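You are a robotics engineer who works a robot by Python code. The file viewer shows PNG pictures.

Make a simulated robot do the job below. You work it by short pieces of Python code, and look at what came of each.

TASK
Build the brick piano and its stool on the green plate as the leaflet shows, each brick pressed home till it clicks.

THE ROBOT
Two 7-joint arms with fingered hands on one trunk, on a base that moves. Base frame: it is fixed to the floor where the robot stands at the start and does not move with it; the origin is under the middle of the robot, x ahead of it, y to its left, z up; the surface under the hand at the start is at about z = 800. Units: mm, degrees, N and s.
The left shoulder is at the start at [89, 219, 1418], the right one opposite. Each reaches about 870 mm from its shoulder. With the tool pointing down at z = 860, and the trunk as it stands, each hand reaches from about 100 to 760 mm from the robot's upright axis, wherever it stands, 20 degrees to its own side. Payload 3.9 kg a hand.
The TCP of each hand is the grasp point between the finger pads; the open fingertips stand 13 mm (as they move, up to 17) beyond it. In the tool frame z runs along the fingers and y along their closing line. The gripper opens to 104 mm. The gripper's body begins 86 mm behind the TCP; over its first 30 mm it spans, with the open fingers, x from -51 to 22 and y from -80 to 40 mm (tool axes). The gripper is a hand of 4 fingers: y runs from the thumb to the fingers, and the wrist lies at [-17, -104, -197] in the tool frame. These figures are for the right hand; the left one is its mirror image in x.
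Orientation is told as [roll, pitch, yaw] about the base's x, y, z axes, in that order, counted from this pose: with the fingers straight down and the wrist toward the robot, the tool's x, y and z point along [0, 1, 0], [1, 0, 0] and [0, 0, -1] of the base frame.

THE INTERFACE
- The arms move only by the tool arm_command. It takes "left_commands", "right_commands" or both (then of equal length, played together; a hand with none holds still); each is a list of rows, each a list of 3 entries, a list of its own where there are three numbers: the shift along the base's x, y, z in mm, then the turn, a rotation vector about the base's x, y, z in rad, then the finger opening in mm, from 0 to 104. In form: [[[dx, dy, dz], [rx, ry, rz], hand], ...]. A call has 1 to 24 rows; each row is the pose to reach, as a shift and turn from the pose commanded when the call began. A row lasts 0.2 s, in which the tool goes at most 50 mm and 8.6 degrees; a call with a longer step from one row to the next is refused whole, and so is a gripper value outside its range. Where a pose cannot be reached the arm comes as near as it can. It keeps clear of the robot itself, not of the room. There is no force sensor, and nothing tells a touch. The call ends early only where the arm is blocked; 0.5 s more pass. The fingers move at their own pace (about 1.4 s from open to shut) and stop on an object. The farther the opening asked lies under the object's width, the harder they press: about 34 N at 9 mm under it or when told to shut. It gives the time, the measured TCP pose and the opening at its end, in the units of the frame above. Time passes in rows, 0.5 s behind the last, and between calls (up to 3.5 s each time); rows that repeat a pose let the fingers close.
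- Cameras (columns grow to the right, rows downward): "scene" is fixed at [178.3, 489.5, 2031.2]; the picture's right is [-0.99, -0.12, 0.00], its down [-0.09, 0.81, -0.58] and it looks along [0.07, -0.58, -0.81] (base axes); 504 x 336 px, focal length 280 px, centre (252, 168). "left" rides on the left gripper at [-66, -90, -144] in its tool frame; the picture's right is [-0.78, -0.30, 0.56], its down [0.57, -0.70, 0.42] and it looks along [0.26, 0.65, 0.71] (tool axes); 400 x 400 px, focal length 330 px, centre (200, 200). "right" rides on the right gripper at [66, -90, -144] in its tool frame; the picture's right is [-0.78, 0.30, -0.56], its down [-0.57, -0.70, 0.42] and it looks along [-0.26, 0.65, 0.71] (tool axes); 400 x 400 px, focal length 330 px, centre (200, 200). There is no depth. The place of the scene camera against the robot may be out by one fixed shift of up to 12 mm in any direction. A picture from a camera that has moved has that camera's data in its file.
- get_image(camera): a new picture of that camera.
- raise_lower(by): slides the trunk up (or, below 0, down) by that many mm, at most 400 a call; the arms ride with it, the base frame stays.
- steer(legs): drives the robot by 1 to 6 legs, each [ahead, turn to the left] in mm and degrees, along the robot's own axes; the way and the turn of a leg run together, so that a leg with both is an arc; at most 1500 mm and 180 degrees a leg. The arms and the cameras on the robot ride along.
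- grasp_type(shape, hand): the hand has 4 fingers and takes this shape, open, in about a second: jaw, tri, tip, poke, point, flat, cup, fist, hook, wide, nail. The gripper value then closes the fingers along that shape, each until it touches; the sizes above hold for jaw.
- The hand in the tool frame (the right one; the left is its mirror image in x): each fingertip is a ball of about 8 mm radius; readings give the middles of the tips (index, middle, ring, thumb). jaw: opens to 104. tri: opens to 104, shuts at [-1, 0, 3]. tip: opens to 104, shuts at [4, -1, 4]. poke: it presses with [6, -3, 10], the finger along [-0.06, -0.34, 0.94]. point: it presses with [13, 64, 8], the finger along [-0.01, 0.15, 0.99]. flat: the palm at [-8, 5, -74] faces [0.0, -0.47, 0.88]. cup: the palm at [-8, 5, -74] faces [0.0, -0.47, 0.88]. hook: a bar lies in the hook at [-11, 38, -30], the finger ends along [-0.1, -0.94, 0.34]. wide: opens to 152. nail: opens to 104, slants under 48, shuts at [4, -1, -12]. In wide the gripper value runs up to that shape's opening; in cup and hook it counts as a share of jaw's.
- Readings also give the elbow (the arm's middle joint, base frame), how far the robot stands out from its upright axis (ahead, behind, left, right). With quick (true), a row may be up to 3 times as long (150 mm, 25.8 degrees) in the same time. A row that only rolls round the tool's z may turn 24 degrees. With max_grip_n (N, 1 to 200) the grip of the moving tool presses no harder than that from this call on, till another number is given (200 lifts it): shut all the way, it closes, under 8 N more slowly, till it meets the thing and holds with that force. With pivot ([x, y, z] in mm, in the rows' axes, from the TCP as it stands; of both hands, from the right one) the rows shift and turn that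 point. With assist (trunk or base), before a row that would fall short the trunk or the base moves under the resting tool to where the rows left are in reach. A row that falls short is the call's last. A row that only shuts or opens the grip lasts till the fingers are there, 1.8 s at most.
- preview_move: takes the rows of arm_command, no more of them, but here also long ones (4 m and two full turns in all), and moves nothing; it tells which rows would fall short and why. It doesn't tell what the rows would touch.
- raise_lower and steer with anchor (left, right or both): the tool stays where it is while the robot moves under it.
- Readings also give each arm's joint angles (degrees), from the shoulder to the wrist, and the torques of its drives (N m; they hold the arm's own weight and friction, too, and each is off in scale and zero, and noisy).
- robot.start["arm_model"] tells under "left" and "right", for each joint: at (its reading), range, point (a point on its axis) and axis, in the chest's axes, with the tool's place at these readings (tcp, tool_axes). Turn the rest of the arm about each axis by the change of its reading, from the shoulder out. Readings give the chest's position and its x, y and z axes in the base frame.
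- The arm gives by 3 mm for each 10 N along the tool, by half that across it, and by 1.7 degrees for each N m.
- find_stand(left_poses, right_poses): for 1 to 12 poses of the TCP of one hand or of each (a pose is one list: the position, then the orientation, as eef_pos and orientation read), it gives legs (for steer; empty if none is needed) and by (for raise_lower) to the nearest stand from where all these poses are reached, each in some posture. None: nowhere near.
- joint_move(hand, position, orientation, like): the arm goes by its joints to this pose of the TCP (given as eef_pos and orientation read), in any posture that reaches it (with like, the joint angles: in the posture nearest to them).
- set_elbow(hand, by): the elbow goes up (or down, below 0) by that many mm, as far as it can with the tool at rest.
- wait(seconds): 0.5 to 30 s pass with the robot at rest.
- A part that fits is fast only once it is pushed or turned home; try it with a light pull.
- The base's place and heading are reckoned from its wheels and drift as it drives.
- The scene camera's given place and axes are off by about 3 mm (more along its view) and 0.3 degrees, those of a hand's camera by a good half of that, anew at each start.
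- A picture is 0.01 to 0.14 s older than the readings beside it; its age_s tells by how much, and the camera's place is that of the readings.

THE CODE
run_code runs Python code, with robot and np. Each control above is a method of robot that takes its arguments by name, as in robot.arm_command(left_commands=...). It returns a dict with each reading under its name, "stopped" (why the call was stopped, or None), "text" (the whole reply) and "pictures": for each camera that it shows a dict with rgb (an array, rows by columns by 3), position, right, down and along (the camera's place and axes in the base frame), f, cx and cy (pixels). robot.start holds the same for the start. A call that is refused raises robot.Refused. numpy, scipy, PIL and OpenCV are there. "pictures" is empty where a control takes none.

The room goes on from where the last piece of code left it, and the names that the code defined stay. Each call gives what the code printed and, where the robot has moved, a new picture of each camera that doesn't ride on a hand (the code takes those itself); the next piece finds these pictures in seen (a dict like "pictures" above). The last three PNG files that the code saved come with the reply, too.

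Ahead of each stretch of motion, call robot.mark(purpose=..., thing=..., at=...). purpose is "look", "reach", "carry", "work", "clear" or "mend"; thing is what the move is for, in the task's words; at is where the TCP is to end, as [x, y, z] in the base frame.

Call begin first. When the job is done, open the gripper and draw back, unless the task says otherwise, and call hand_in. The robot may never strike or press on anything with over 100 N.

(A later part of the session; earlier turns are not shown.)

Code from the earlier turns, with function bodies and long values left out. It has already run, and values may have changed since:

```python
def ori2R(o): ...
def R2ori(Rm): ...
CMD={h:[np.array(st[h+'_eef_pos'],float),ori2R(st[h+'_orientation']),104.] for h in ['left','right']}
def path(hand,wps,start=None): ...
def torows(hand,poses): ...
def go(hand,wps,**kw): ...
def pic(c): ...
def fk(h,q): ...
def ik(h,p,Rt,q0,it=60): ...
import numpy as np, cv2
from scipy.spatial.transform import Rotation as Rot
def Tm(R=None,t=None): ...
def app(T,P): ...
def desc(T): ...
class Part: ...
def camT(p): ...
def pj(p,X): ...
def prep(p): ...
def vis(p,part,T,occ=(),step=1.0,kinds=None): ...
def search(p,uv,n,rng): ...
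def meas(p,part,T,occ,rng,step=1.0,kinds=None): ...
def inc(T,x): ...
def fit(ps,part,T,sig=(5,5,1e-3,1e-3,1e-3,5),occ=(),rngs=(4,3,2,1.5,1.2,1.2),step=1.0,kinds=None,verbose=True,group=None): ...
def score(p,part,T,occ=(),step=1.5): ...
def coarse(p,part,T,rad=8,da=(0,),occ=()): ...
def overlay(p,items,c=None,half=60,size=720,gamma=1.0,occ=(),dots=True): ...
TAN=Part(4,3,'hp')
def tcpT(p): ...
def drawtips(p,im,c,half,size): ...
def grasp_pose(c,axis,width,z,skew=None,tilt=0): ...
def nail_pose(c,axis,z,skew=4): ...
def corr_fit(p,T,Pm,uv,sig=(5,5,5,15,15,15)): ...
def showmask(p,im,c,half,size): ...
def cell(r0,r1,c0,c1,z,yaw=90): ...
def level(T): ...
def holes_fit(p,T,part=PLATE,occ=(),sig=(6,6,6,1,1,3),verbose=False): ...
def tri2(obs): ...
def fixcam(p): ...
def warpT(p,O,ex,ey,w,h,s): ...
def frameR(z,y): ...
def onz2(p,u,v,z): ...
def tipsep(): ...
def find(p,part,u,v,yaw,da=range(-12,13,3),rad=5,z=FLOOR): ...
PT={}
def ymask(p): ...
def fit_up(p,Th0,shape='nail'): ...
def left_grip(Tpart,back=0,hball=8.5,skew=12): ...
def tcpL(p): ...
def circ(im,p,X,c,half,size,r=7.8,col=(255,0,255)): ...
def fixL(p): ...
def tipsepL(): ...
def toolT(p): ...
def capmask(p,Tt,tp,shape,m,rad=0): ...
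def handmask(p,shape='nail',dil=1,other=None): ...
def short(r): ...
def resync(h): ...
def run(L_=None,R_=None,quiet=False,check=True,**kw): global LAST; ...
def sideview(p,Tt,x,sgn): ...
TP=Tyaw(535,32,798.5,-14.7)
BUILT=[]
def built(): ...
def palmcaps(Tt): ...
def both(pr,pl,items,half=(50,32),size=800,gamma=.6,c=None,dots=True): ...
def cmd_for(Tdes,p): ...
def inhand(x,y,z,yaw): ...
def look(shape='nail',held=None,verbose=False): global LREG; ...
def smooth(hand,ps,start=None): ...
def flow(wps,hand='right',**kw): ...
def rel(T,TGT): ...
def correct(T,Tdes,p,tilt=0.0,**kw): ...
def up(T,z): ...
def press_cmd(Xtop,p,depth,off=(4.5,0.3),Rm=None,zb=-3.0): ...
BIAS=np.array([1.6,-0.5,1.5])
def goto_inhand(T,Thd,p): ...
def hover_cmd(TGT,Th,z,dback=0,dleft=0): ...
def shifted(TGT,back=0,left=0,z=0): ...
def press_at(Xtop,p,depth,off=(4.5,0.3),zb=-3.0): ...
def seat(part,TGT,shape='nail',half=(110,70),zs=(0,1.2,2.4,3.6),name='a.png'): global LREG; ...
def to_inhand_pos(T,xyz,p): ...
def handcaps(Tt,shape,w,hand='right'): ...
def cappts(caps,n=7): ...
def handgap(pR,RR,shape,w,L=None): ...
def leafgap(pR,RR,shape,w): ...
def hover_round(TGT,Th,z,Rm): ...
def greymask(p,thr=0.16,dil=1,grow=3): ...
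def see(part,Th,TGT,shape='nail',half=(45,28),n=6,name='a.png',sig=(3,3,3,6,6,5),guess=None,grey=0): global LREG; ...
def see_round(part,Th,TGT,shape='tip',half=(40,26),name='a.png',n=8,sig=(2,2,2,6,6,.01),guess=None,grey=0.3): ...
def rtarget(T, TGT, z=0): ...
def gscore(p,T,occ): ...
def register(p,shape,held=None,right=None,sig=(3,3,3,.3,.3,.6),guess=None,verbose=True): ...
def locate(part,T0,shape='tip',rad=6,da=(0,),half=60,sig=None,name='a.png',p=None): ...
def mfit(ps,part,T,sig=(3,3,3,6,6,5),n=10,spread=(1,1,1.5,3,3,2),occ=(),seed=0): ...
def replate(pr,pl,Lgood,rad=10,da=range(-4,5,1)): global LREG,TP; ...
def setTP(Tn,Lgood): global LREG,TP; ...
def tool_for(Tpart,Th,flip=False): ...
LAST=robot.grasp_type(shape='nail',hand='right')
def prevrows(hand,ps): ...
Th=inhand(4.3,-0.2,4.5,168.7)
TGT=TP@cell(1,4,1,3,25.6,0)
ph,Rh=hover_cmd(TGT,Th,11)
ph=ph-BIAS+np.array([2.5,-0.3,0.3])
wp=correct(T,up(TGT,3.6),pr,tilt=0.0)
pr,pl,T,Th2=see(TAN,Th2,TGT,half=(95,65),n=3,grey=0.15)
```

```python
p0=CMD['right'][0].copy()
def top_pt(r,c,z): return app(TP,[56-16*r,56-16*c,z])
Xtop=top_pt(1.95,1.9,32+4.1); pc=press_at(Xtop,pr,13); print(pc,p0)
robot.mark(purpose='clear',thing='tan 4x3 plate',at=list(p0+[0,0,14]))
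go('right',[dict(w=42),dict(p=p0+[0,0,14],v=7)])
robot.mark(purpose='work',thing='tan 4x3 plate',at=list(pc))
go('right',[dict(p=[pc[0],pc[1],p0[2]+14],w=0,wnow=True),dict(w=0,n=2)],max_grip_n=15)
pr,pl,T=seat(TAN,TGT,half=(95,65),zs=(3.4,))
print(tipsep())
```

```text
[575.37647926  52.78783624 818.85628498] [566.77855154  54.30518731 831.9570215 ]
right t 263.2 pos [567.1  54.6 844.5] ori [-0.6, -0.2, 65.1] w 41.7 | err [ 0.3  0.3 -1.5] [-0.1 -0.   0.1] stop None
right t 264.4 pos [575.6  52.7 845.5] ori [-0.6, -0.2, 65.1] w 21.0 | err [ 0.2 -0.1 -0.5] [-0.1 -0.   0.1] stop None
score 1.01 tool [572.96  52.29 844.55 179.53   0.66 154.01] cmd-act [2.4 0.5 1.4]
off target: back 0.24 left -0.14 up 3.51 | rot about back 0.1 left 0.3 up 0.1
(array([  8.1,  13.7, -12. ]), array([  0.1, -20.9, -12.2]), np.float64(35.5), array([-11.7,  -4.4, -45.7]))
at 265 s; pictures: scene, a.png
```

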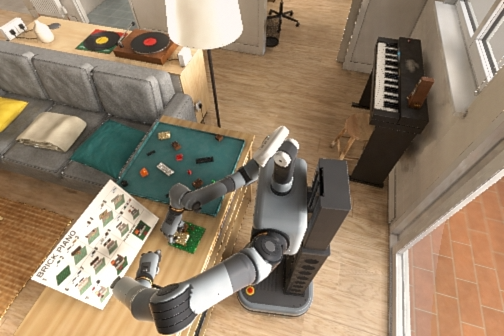

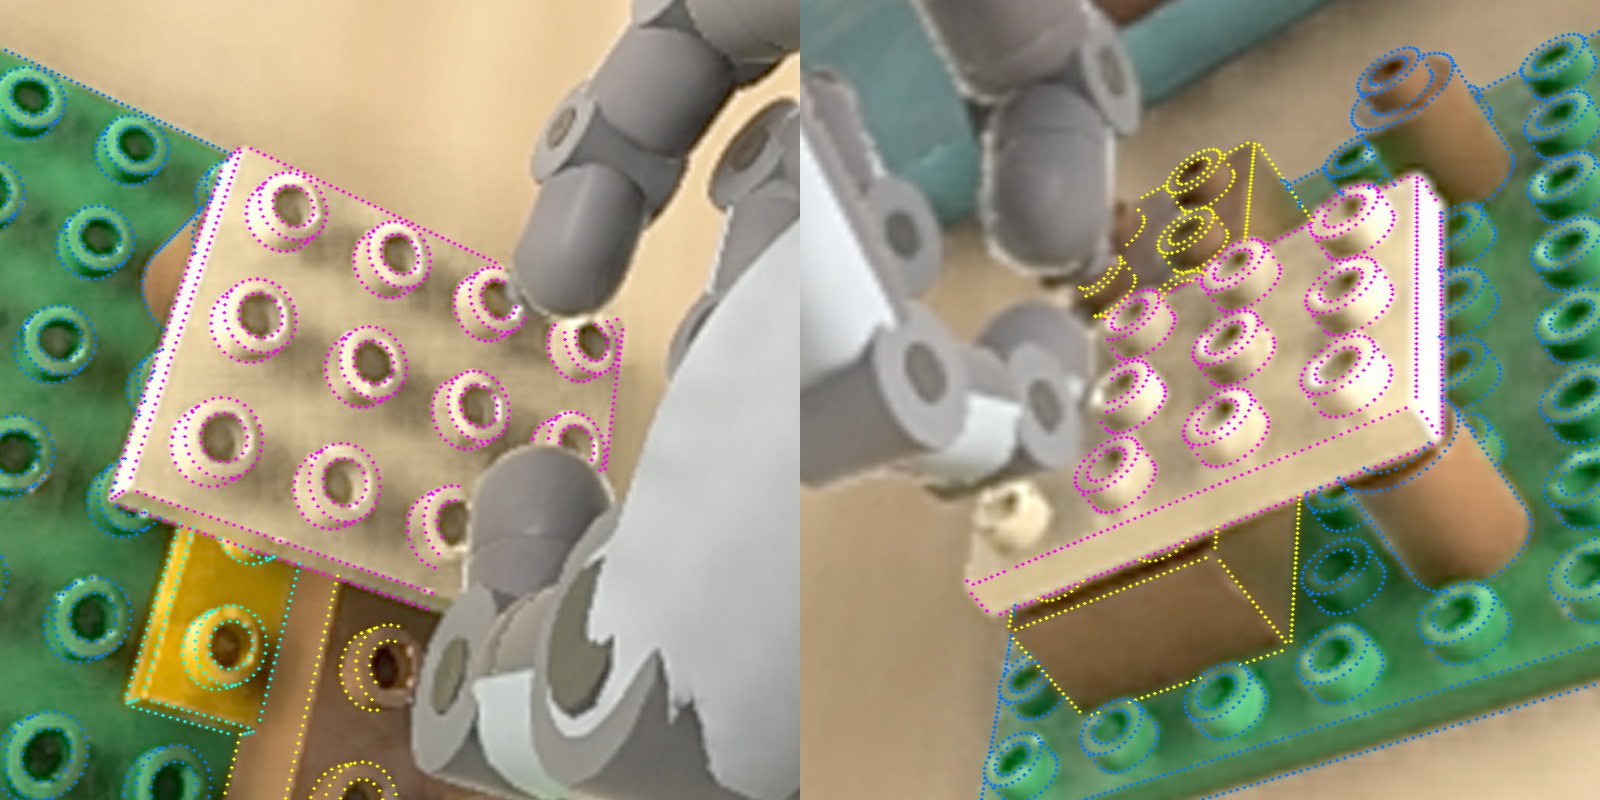

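```python
pc=press_at(Xtop,pr,13)
go('right',[dict(w=0),dict(p=pc+[0,0,17]),dict(p=pc,v=5)])
pr,pl,T=seat(TAN,TGT,half=(95,65))
print(tipsep())
def corners(part,T,TGT):
    lx,ly=part.nx*8,part.ny*8; C=np.array([[lx,ly,0],[lx,-ly,0],[-lx,ly,0],[-lx,-ly,0]],float)
    return [(tuple((app(np.linalg.inv(TP)@TGT,c)[:2]).round()),round(app(T,c)[2]-TGT[2,3],2)) for c in C]
print(corners(TAN,T,TGT))
```

```text
right t 268.4 pos [575.   54.9 830.8] ori [-0.8, -0.8, 65.0] w 0.1 | err [-0.1  1.8 10.7] [ 0.3 -0.5  0. ] stop None
score 1.03 tool [573.18  53.48 828.63 179.01   0.75 153.98] cmd-act [ 1.9 -0.4 -8.6]
off target: back 0.18 left -0.17 up 0.14 | rot about back -0.3 left -0.3 up 0.1
(array([  7.1,   1. , -13.9]), array([ -0.5,  -5.7, -14.9]), np.float64(10.2), array([-10.6,  -2.6, -57.3]))
[((np.float64(48.0), np.float64(48.0)), np.float64(0.21)), ((np.float64(48.0), np.float64(-0.0)), np.float64(0.42)), ((np.float64(-16.0), np.float64(48.0)), np.float64(-0.15)), ((np.float64(-16.0), np.float64(-0.0)), np.float64(0.07))]
at 269 s; pictures: scene, a.png
```

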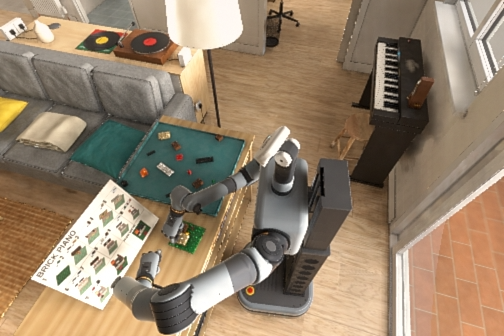

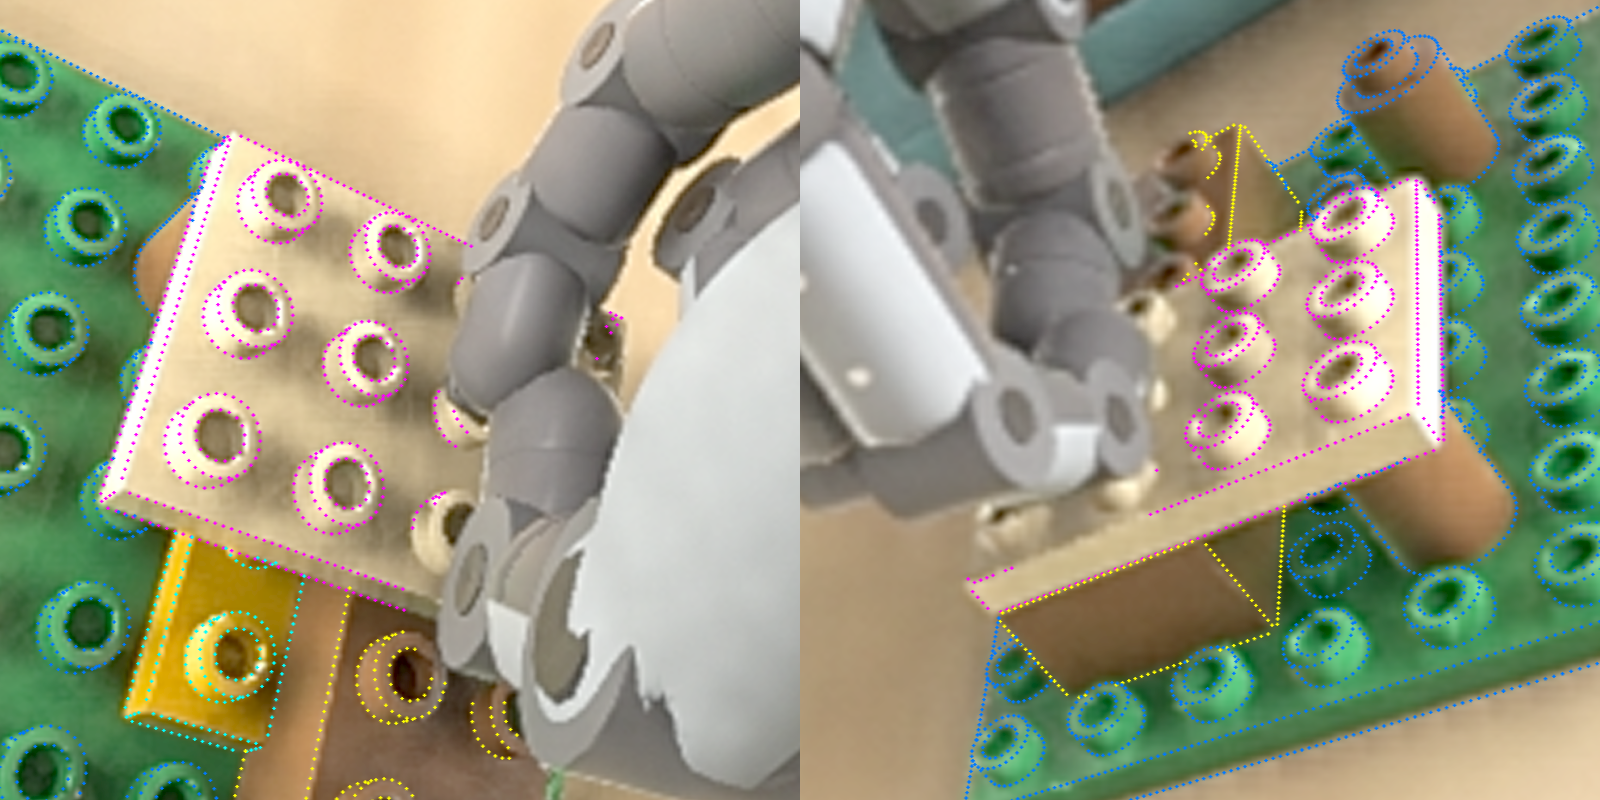

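```python
BUILT.append((TAN,cell(1,4,1,3,25.6,0)))
def tilted(Th,deg,piv=(4.5,-0.5,-3)):
    # lean the tool about the part's y axis through the nails
    a=Th[:3,1]*np.sign(Th[1,1]); D=Tm(Rot.from_rotvec(np.radians(-deg)*a).as_matrix(),[0,0,0]); P=Tm(None,piv)
    return P@D@np.linalg.inv(P)@Th
def prevall(hand,wps):
    ps=path(hand,wps); k=int(np.ceil(len(ps)/24)); ps=ps[::-1][::k][::-1]
    return len(ps)*k,robot.preview_move(**{hand+'_commands':torows(hand,ps)})['text'].split('\n')[0][:330]
def elbow_at(p,Rm,q0):
    c=np.array(LAST['chest position']); q,e=ik('right',np.array(p)-c,Rm,q0); return q.round(),round(e,1),(fk('right',q)[2][3][0]+c).round()
for tl in (10,12,14):
    THF=tilted(inhand(4.5,-0.6,4.2,-11),tl)
    pg,Rg=tool_for(PT['tanF'][1],THF,0); print(tl,pg.round(1),Rg[:,2].round(2),R2ori(Rg).round(1))
    p0=CMD['right'][0]
    wps=[dict(p=p0+[0,0,24],v=24),dict(p=[580,10,872]),dict(p=[680,-330,885],R=ori2R([0,0,-12]),w=41),dict(p=pg+[-10,20,50],R=Rg),dict(p=pg+[0,0,26]),dict(p=pg+[3,-3,-3])]
    print(prevall('right',wps))
```

```text
10 [ 821.  -553.1  808.4] [ 0.16  0.06 -0.98] [  9.8   1.9 -81.9]
(24, 'right hand would fall short: row 24 (row 24: the arm is stretched; short by 11.0 mm and 0.0 degrees; the last pose is in reach with the trunk moved by -50.0 mm; with assist the robot looks for a place from which the rows are in reach)')
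12 [ 821.1 -553.1  808.2] [ 0.2   0.07 -0.98] [ 11.8   2.3 -81.8]
(24, 'every row is in reach')
14 [ 821.2 -553.   808.1] [ 0.23  0.08 -0.97] [ 13.8   2.6 -81.7]
(24, 'every row is in reach')
at 271 s; pictures: scene
```

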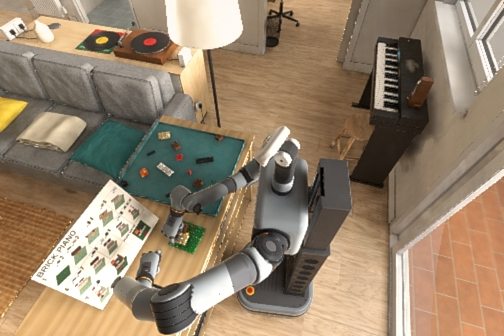

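```python
THF=tilted(inhand(4.5,-0.6,4.2,-11),13)
pg,Rg=tool_for(PT['tanF'][1],THF,0); p0=CMD['right'][0]
robot.mark(purpose='reach',thing='tan 4x3 plate',at=list(pg))
go_=[dict(p=p0+[0,0,24],v=24),dict(p=[580,10,872]),dict(p=[680,-330,885],R=ori2R([0,0,-12]),w=41),dict(p=pg+[-10,20,52],R=Rg),dict(p=pg+[0,0,30]+BIAS,v=25)]
flow(go_)
print(LAST['right_joint angles'],LAST['right_elbow'])
pr,T=locate(TAN,PT['tanF'][1],shape='nail',da=range(-4,5,2),half=110)
```

```text
right t 277.4 pos [ 822.1 -554.5  840.5] ori [12.6, 2.7, -81.9] w 41.0 | err [-0.7 -1.   0.8] [ 0.2  0.2 -0.1] stop None
[59.0, 29.4, 1.6, 17.0, -9.1, -59.2, 81.5] [442.1, -312.3, 1082.2]
fit [ 825.48 -551.17  805.59    0.     -0.     18.95] sd [0.07 0.2  0.44 0.01 0.01 0.18] n 814 inl 0.83
score 0.58 in hand [ -3.77  -1.25  32.07 179.57 -13.01 -10.94] (array([ 10.5,  28.3, -11.8]), array([ -0.9, -29.5, -12.7]), np.float64(58.9), array([-10.8,  -3.5, -46. ]))
at 278 s; pictures: scene, a.png
```

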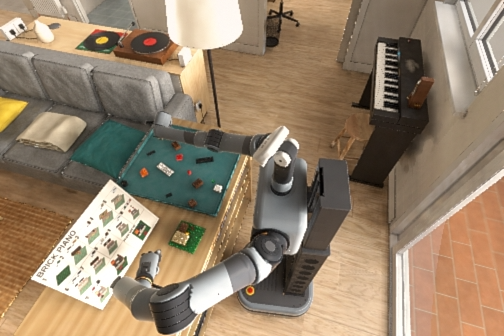

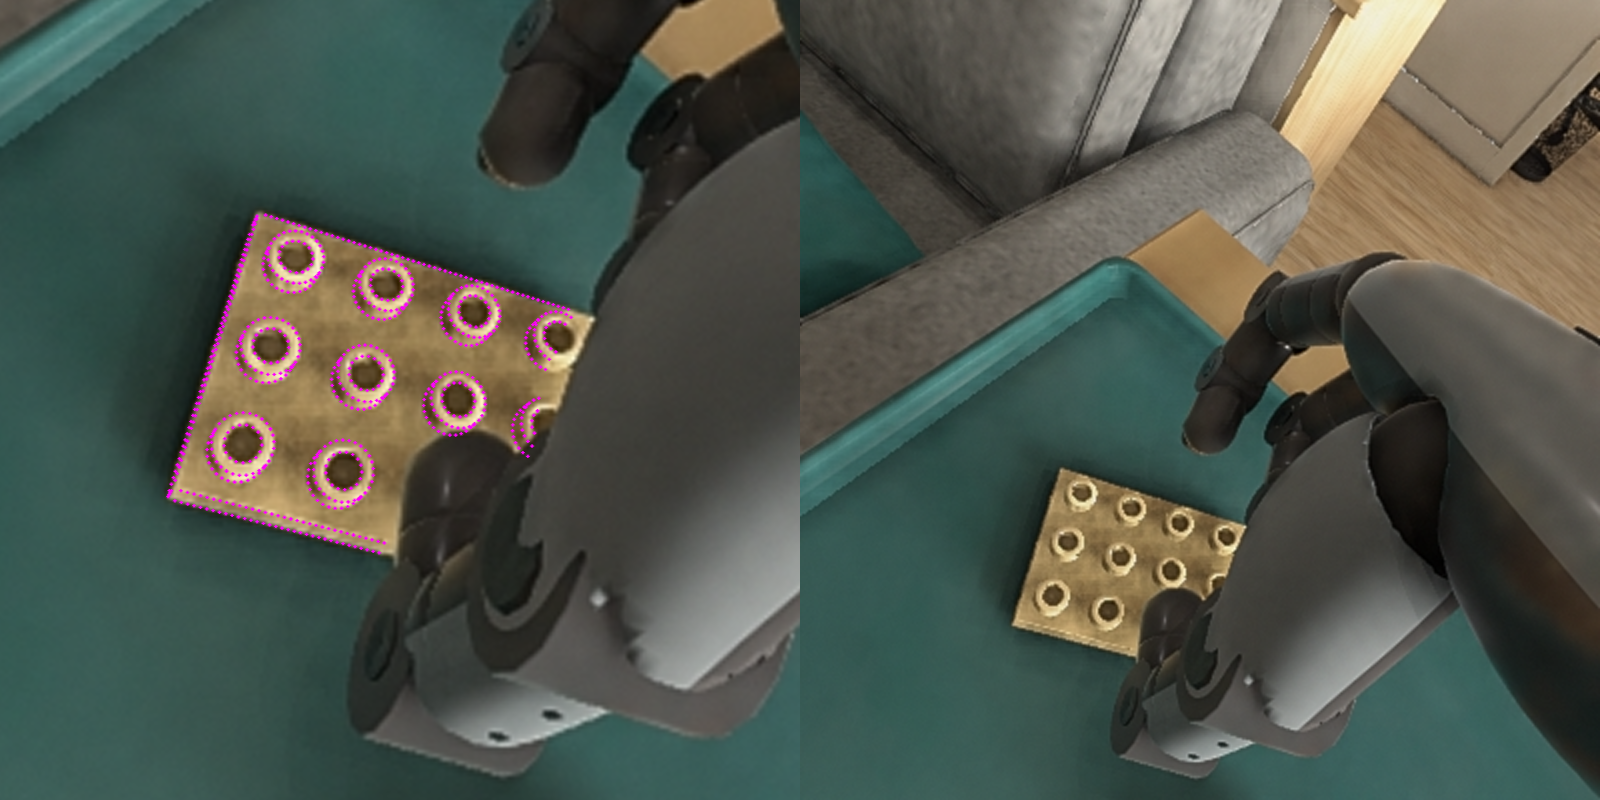

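```python
for uv in ((165,130),(215,183),(243,200),(162,150)):
    print(onz2(pr,*uv,826).round(),onz2(pr,*uv,806).round())
pc,Rc=goto_inhand(T,THF,pr); print(pc,R2ori(Rc))
go('right',[dict(p=pc+[0,0,14],R=Rc),dict(p=pc+[0,0,4.5])])
print(LAST['right_joint angles'])
pr,T=locate(TAN,T,shape='nail',rad=3,da=(-1,0,1),half=100); print(desc(THF))
```

```text
[ 890. -641.  826.] [ 895. -661.  806.]
[ 837. -626.  826.] [ 837. -644.  806.]
[ 814. -628.  826.] [ 811. -646.  806.]
[ 881. -624.  826.] [ 886. -641.  806.]
[ 822.05480331 -551.18533625  810.91850697] [ 12.83300618   2.05196267 -81.80581894]
right t 280.6 pos [ 822.  -552.   816.2] ori [12.7, 2.0, -81.7] w 41.0 | err [-0.1 -0.8  0.8] [-0.1  0.1  0.1] stop None
[59.6, 31.4, -25.4, 12.8, 13.7, -54.8, 87.3]
fit [ 825.99 -550.56  806.4    -0.     -0.     18.78] sd [0.06 0.22 0.41 0.01 0.01 0.19] n 770 inl 0.82
score 0.55 in hand [   1.38    0.28    9.06 -179.8   -12.95  -10.77] (array([ 10.5,  28.3, -11.8]), array([ -0.9, -29.5, -12.7]), np.float64(58.9), array([-10.8,  -3.5, -46. ]))
[  2.91  -0.29   4.02 180.   -13.   -11.  ]
at 281 s; pictures: scene, a.png
```

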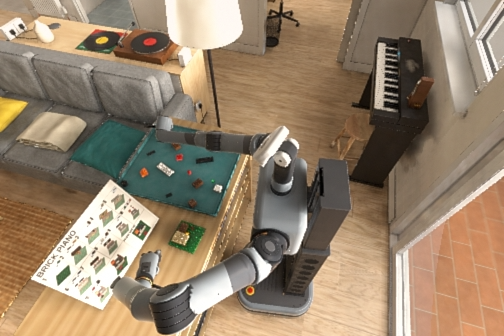

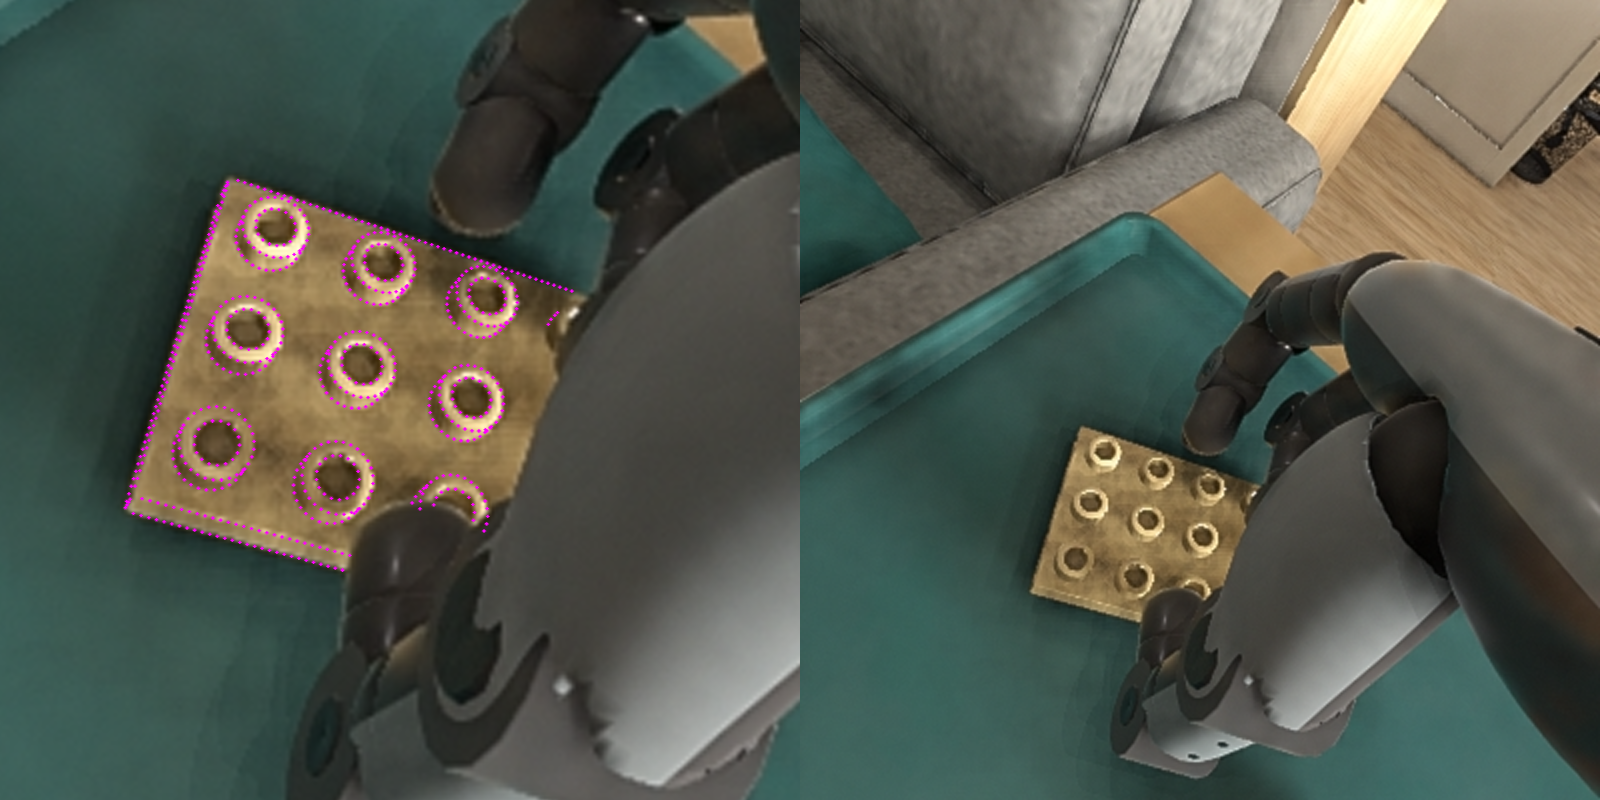

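```python
pc,Rc=goto_inhand(T,THF,pr)
go('right',[dict(p=pc+[0,0,2.5],w=37.5),dict(p=pc+[0,0,-0.2]),dict(w=0),dict(n=3)],max_grip_n=8)
print(LAST['right_joint angles'])
pr,T=locate(TAN,T,shape='nail',rad=3,da=(-4,-2,0,2,4),half=100,sig=(3,3,1.5,3,3,4))
```

```text
right t 285.3 pos [ 822.1 -551.1  810.6] ori [12.6, 2.0, -81.7] w 32.2 | err [0.4 0.5 0.7] [-0.1  0.2  0.1] stop None
[59.2, 33.6, -40.4, 14.8, 27.3, -54.6, 89.8]
fit [ 824.26 -551.24  806.59   -0.18   -0.1    19.43] sd [0.1  0.32 0.53 0.51 0.58 0.24] n 718 inl 0.82
score 0.54 in hand [   2.11   -0.05    3.88 -179.73  -12.82  -11.39] (array([  9.3,  22.9, -12.4]), array([ -0.8, -25. , -13.1]), np.float64(49.0), array([-10.9,  -2.8, -53.9]))
at 285 s; pictures: scene, a.png
```

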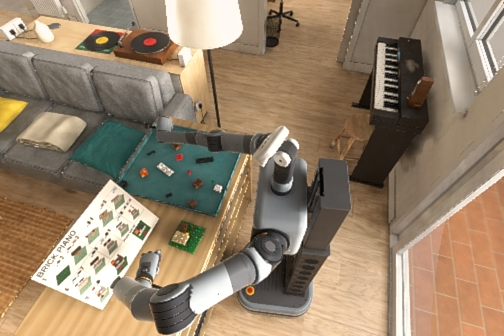

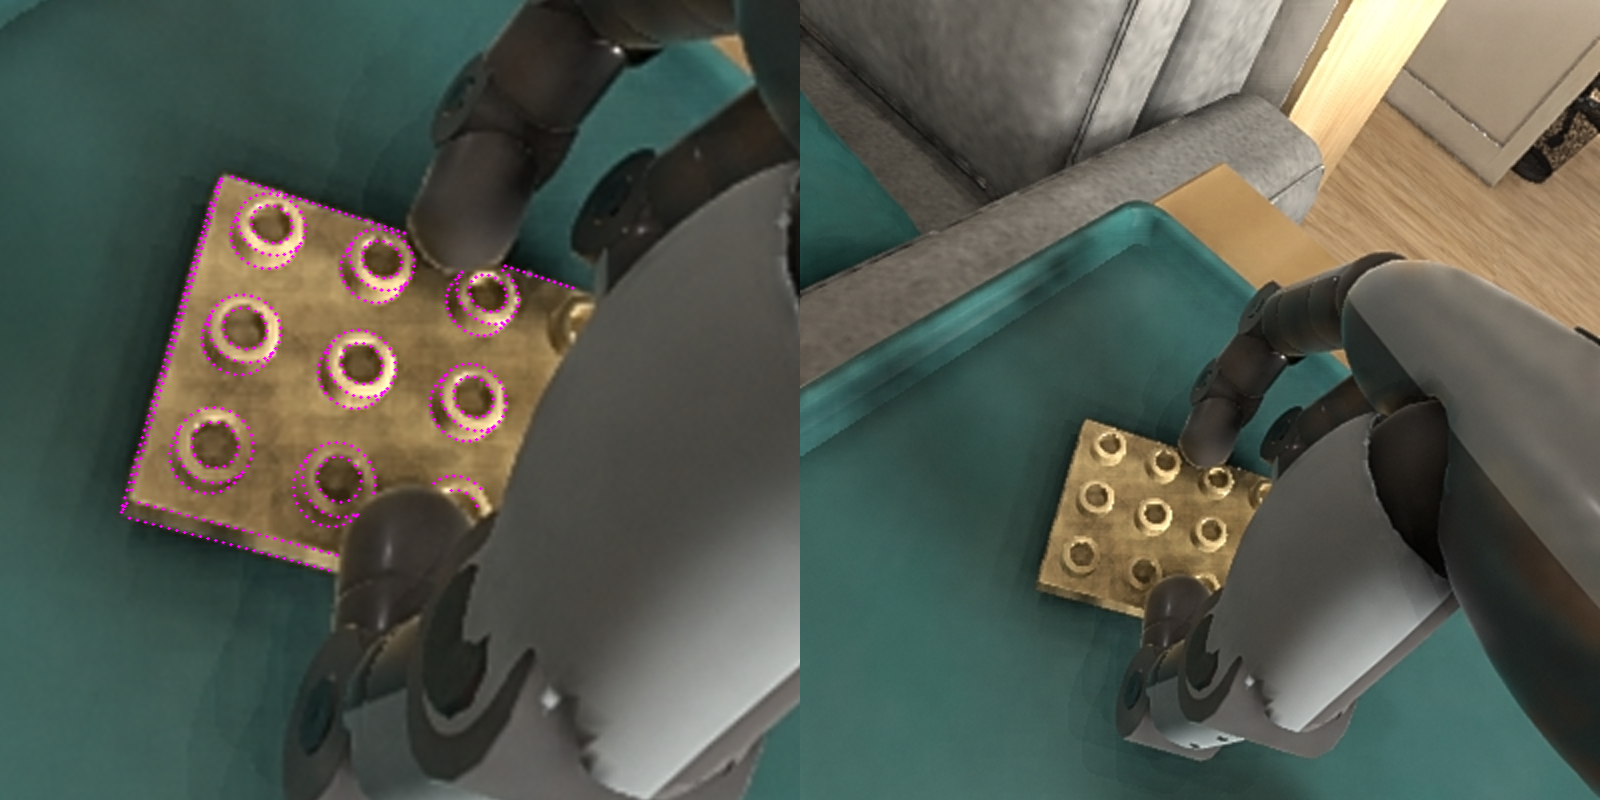

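```python
Th=np.linalg.inv(tcpT(pr))@T
TGT=TP@cell(1,4,4,6,25.6,180)
ph,Rh=hover_cmd(TGT,Th,13); print(ph,R2ori(Rh))
robot.mark(purpose='carry',thing='tan 4x3 plate',at=list(ph-[0,0,10]))
go('right',[dict(p=CMD['right'][0]+[0,0,14],v=7)])
pr=pic('right'); fixcam(pr)
pr,T=locate(TAN,tcpT(pr)@Th,shape='nail',rad=3,da=(-2,0,2),half=100,sig=(3,3,3,4,4,4),p=pr)
Th=np.linalg.inv(tcpT(pr))@T
ph,Rh=hover_cmd(TGT,Th,13); ph=ph-BIAS+np.array([2.5,-0.3,1.5])
def Rz(a): return Rot.from_euler('z',a,degrees=True).as_matrix()
Rc=CMD['right'][1]
carry=[dict(p=[812,-543,848],v=18),dict(p=[690,-350,862],R=Rz(60)@Rc,v=30),dict(p=ph+[8,-70,18],R=Rh,v=30),dict(p=ph+[0,0,8],v=25),dict(p=ph)]
print(prevall('right',carry),handgap(ph,Rh,'nail',32),leafgap(ph,Rh,'nail',32),min(leafgap(p,R_,'nail',32) for p,R_,w in path('right',carry)))
```

```text
[552.03286911   7.43850631 841.91728696] [12.63025824  2.24380385 64.29241859]
right t 286.5 pos [ 820.7 -552.5  823.9] ori [12.5, 2.0, -81.9] w 32.2 | err [-1.  -0.9 -0. ] [-0.1  0.3 -0.1] stop None
fit [ 824.31 -551.13  819.32    0.29   -0.27   19.38] sd [0.1  0.34 0.57 0.55 0.59 0.24] n 715 inl 0.87
score 0.52 in hand [   2.16   -0.27    3.79 -179.28  -12.52  -11.51] (array([  9.3,  22.9, -12.4]), array([ -0.8, -25. , -13.1]), np.float64(49.0), array([-11.4,  -2.2, -57.5]))
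(26, 'every row is in reach') (np.float64(84.8), array([579.,  64., 873.]), array([609., 154., 919.])) 112.9 93.0
at 287 s; pictures: scene, a.png
```

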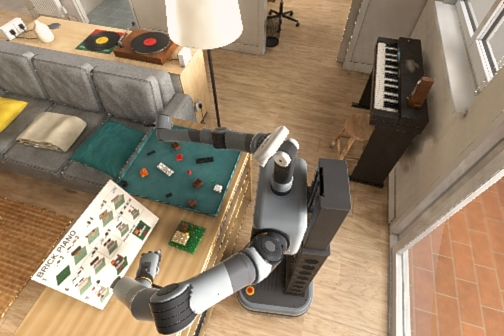

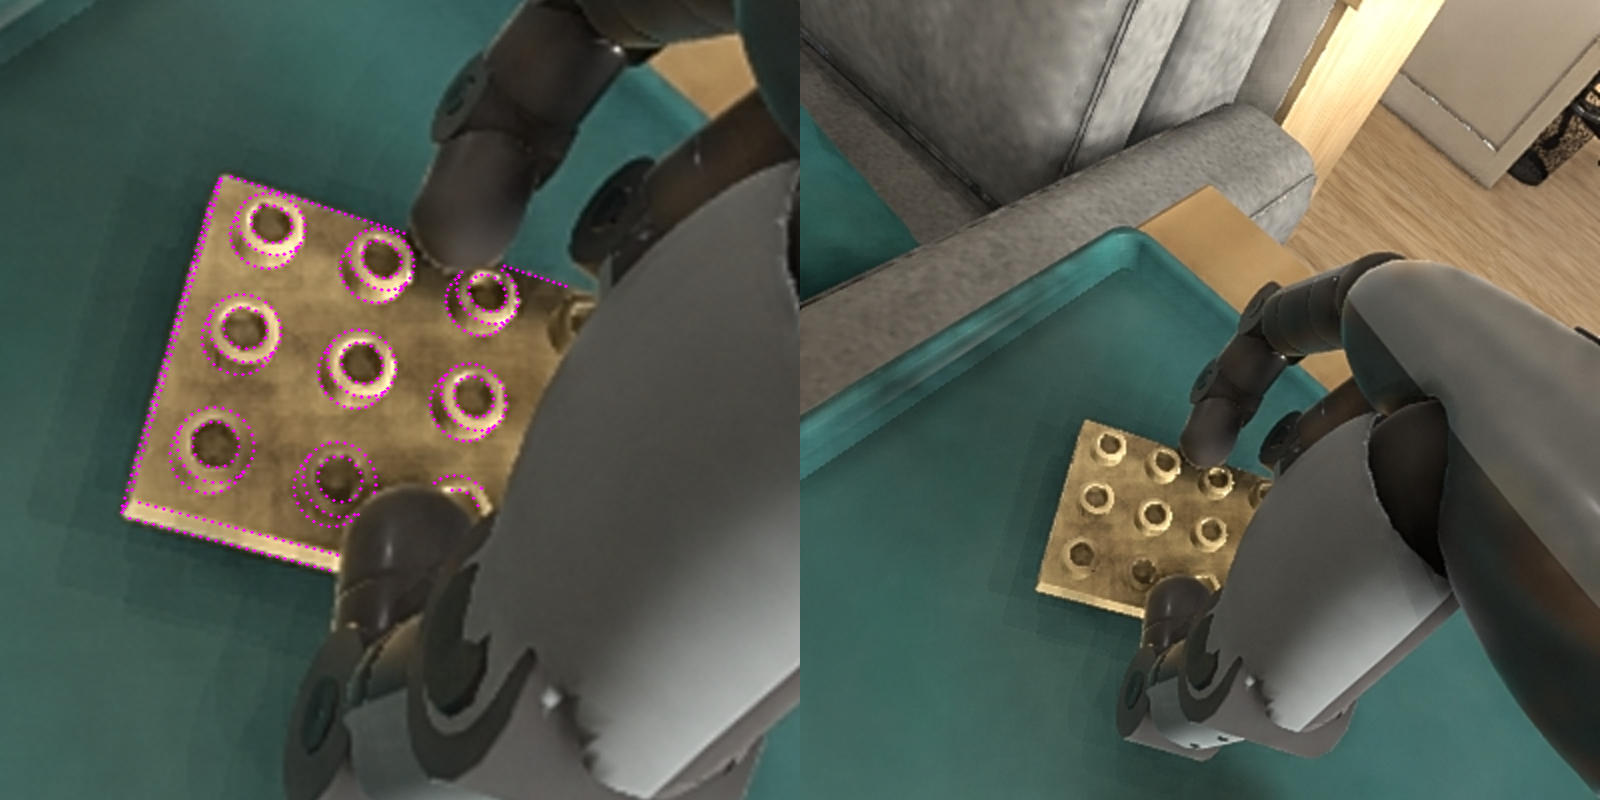

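```python
carry=[dict(p=[812,-543,848],v=18),dict(p=[690,-350,862],R=Rz(64)@Rc,v=34,om=8.3),dict(p=ph+[8,-60,18],R=Rh,v=36,om=8.4),dict(p=ph+[0,0,8],v=33),dict(p=ph)]
print(len(path('right',carry)))
flow(carry)
print(tipsep(),LAST['right_joint angles'],LAST['right_elbow'])
pr,pl,T,Th2=see(TAN,Th,TGT,half=(95,60),n=4,grey=0.15)
```

```text
23
right t 294.6 pos [552.1   7.7 840.9] ori [12.4, 2.0, 64.1] w 32.2 | err [-0.9 -0.1 -0.9] [-0.2  0.1 -0.1] stop None
(array([  9.3,  22.9, -12.4]), array([  1.2, -25.5, -12.7]), np.float64(49.1), array([-11.4,  -2.2, -57.5])) [32.8, 41.2, -48.2, 117.9, 63.1, -65.9, 4.3] [346.1, -381.2, 994.9]
score 0.94 fit [546.84   8.71 835.9    0.72   1.28 163.89] sd [0.07 0.08 0.1  0.29 0.27 0.18] n 1553 inl 0.75
in hand [   2.48    0.07    3.93 -178.77  -13.86  -11.1 ] cmd-act [3.3 0.5 2.6]
off target: back -0.78 left -0.55 up 11.80 | rot about back -0.7 left -1.3 up -1.5
at 297 s; pictures: scene, a.png
```

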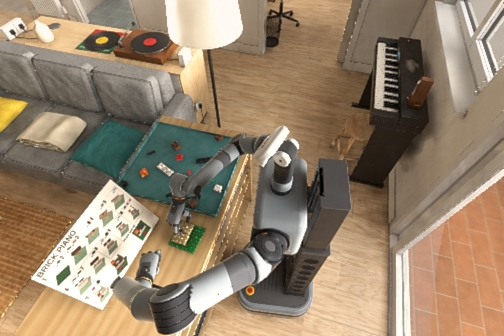

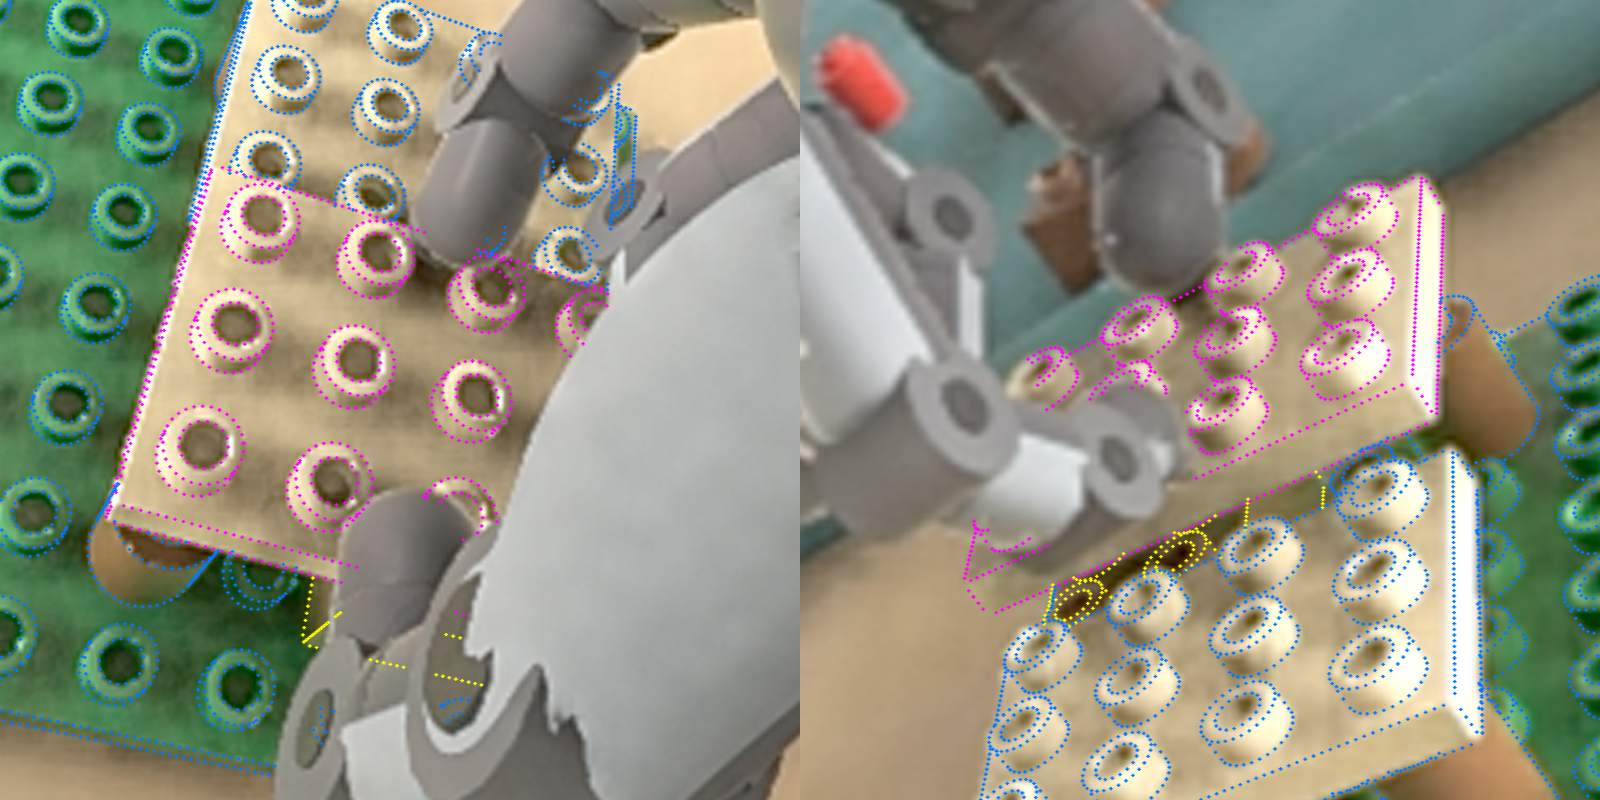

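```python
go('right',[correct(T,shifted(TGT,0,-0.8,6.0),pr,tilt=0.8,v=3)])
pr,pl,T,Th2=see(TAN,Th2,TGT,half=(95,60),n=3,grey=0.15)
```

```text
right t 299.4 pos [553.1   7.1 834. ] ori [13.0, 1.5, 65.6] w 32.2 | err [-0.7 -0.3 -2. ] [-0.3 -0.4 -0.1] stop None
score 0.93 fit [547.21   8.25 830.54   0.07   0.38 165.44] sd [0.07 0.09 0.11 0.3  0.3  0.18] n 1519 inl 0.69
in hand [   2.42    0.26    4.24 -178.84  -13.53  -11.3 ] cmd-act [3.7 0.7 1.8]
off target: back -0.30 left -0.90 up 6.44 | rot about back -0.1 left -0.4 up 0.0
at 302 s; pictures: scene, a.png
```

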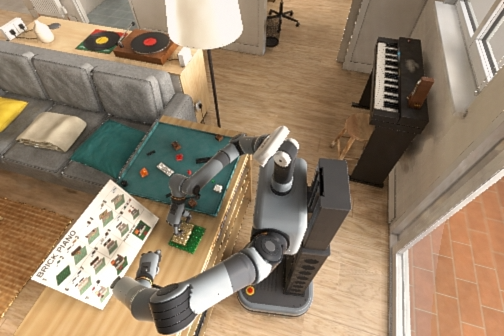

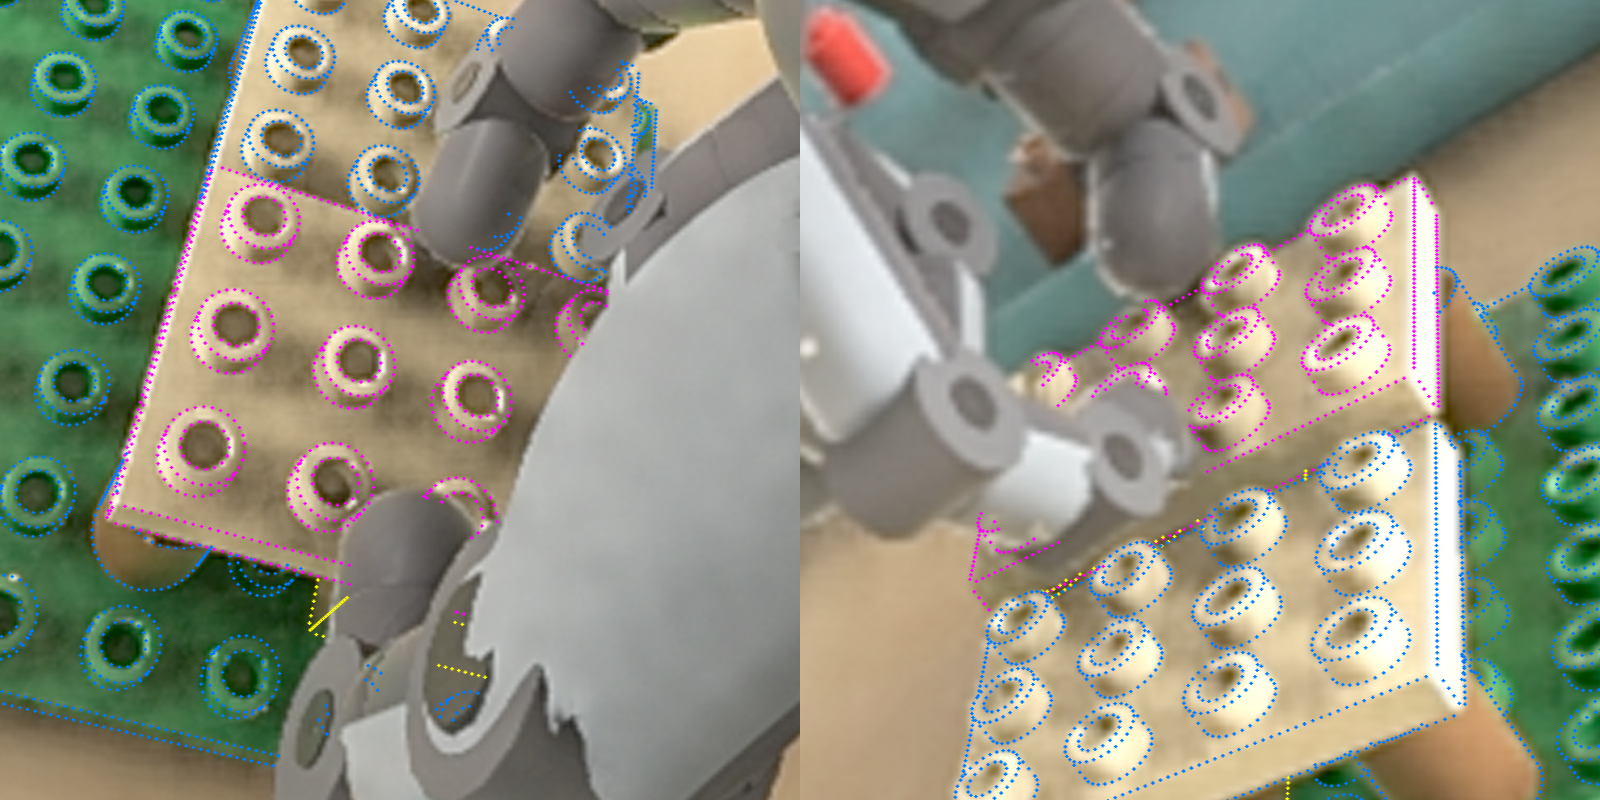

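```python
w1=correct(T,shifted(TGT,0,-0.7,4.9),pr,tilt=0.0); w2=correct(T,shifted(TGT,0,-0.1,4.2),pr,tilt=0.0)
go('right',[w1,w2,dict(p=w2['p']+[0,0,-1.8])])
print(tipsep())
pr,pl,T,Th2=see(TAN,Th2,TGT,half=(95,60),n=3,grey=0.15)
```

```text
right t 304.6 pos [552.7   9.4 832.1] ori [13.0, 1.5, 65.5] w 32.7 | err [-1.6  1.3  0.2] [-0.3 -0.4 -0.2] stop None
(array([  9.3,  22.9, -12.4]), array([  1.2, -25.5, -12.7]), np.float64(49.1), array([-11.4,  -2.2, -57.5]))
score 0.94 fit [547.83   8.98 827.65   0.42   0.02 165.3 ] sd [0.07 0.09 0.1  0.29 0.29 0.18] n 1495 inl 0.72
in hand [   2.5     0.4     4.16 -178.52  -13.18  -11.17] cmd-act [3.6 0.8 0.8]
off target: back 0.11 left -0.04 up 3.55 | rot about back -0.4 left -0.0 up -0.1
at 307 s; pictures: scene, a.png
```

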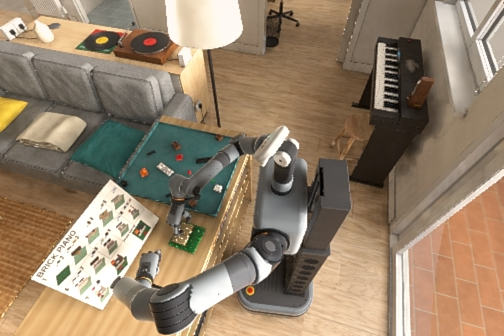

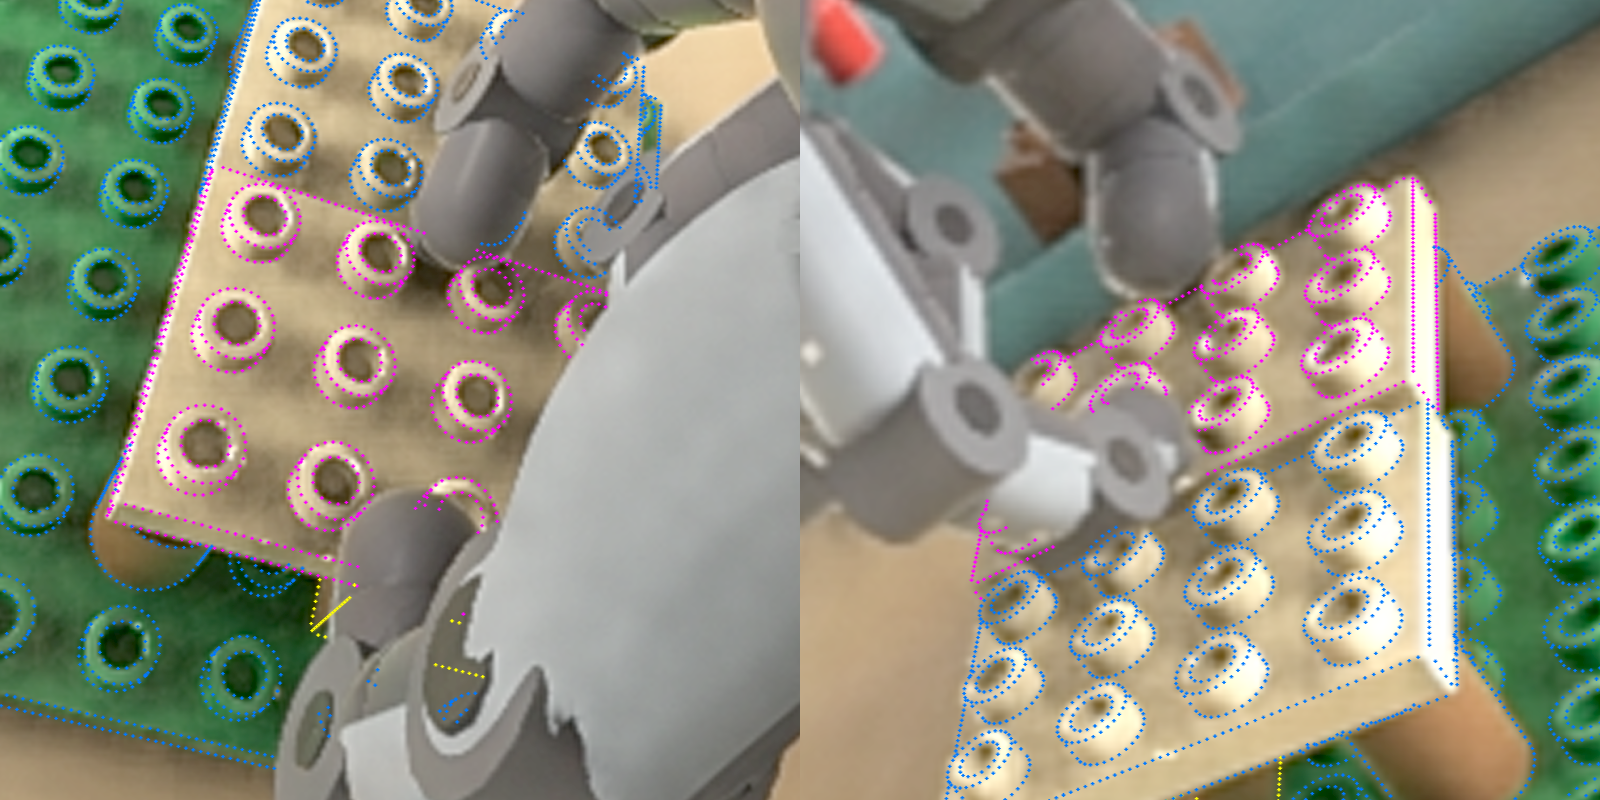

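```python
p0=CMD['right'][0].copy(); Rm=ori2R([0,0,65])
Xtop=top_pt(1.95,5.1,32+4.1); pc=press_cmd(Xtop,pr,13,Rm=Rm)+[1.2,0.3,0]
robot.mark(purpose='clear',thing='tan 4x3 plate',at=list(p0+[0,0,14]))
go('right',[dict(w=37.5),dict(p=p0+[0,0,13],v=6.5)])
robot.mark(purpose='work',thing='tan 4x3 plate',at=list(pc))
go('right',[dict(p=[pc[0],pc[1],p0[2]+14],R=Rm,w=0,wnow=True),dict(w=0)],max_grip_n=15)
pr,pl,T=seat(TAN,TGT,half=(95,60),zs=(3.4,))
print(tipsep())
```

```text
right t 308.4 pos [553.7   8.5 844. ] ori [13.1, 1.5, 65.5] w 38.0 | err [-0.6  0.4 -0.9] [-0.3 -0.3 -0.2] stop None
right t 309.6 pos [563.2   1.6 845. ] ori [0.1, 0.1, 65.1] w 16.5 | err [ 0.6 -1.3 -0.9] [-0.   0.1  0.1] stop None
score 1.04 tool [ 559.66    0.85  843.84 -179.99    0.1   153.94] cmd-act [2.9 2.  2.1]
off target: back 0.12 left -0.07 up 3.57 | rot about back -0.5 left 0.0 up 0.1
(array([  8.2,  12.3, -12.6]), array([  0.7, -19.3, -12.7]), np.float64(32.5), array([-11.7,  -2.9, -46. ]))
at 310 s; pictures: scene, a.png
```

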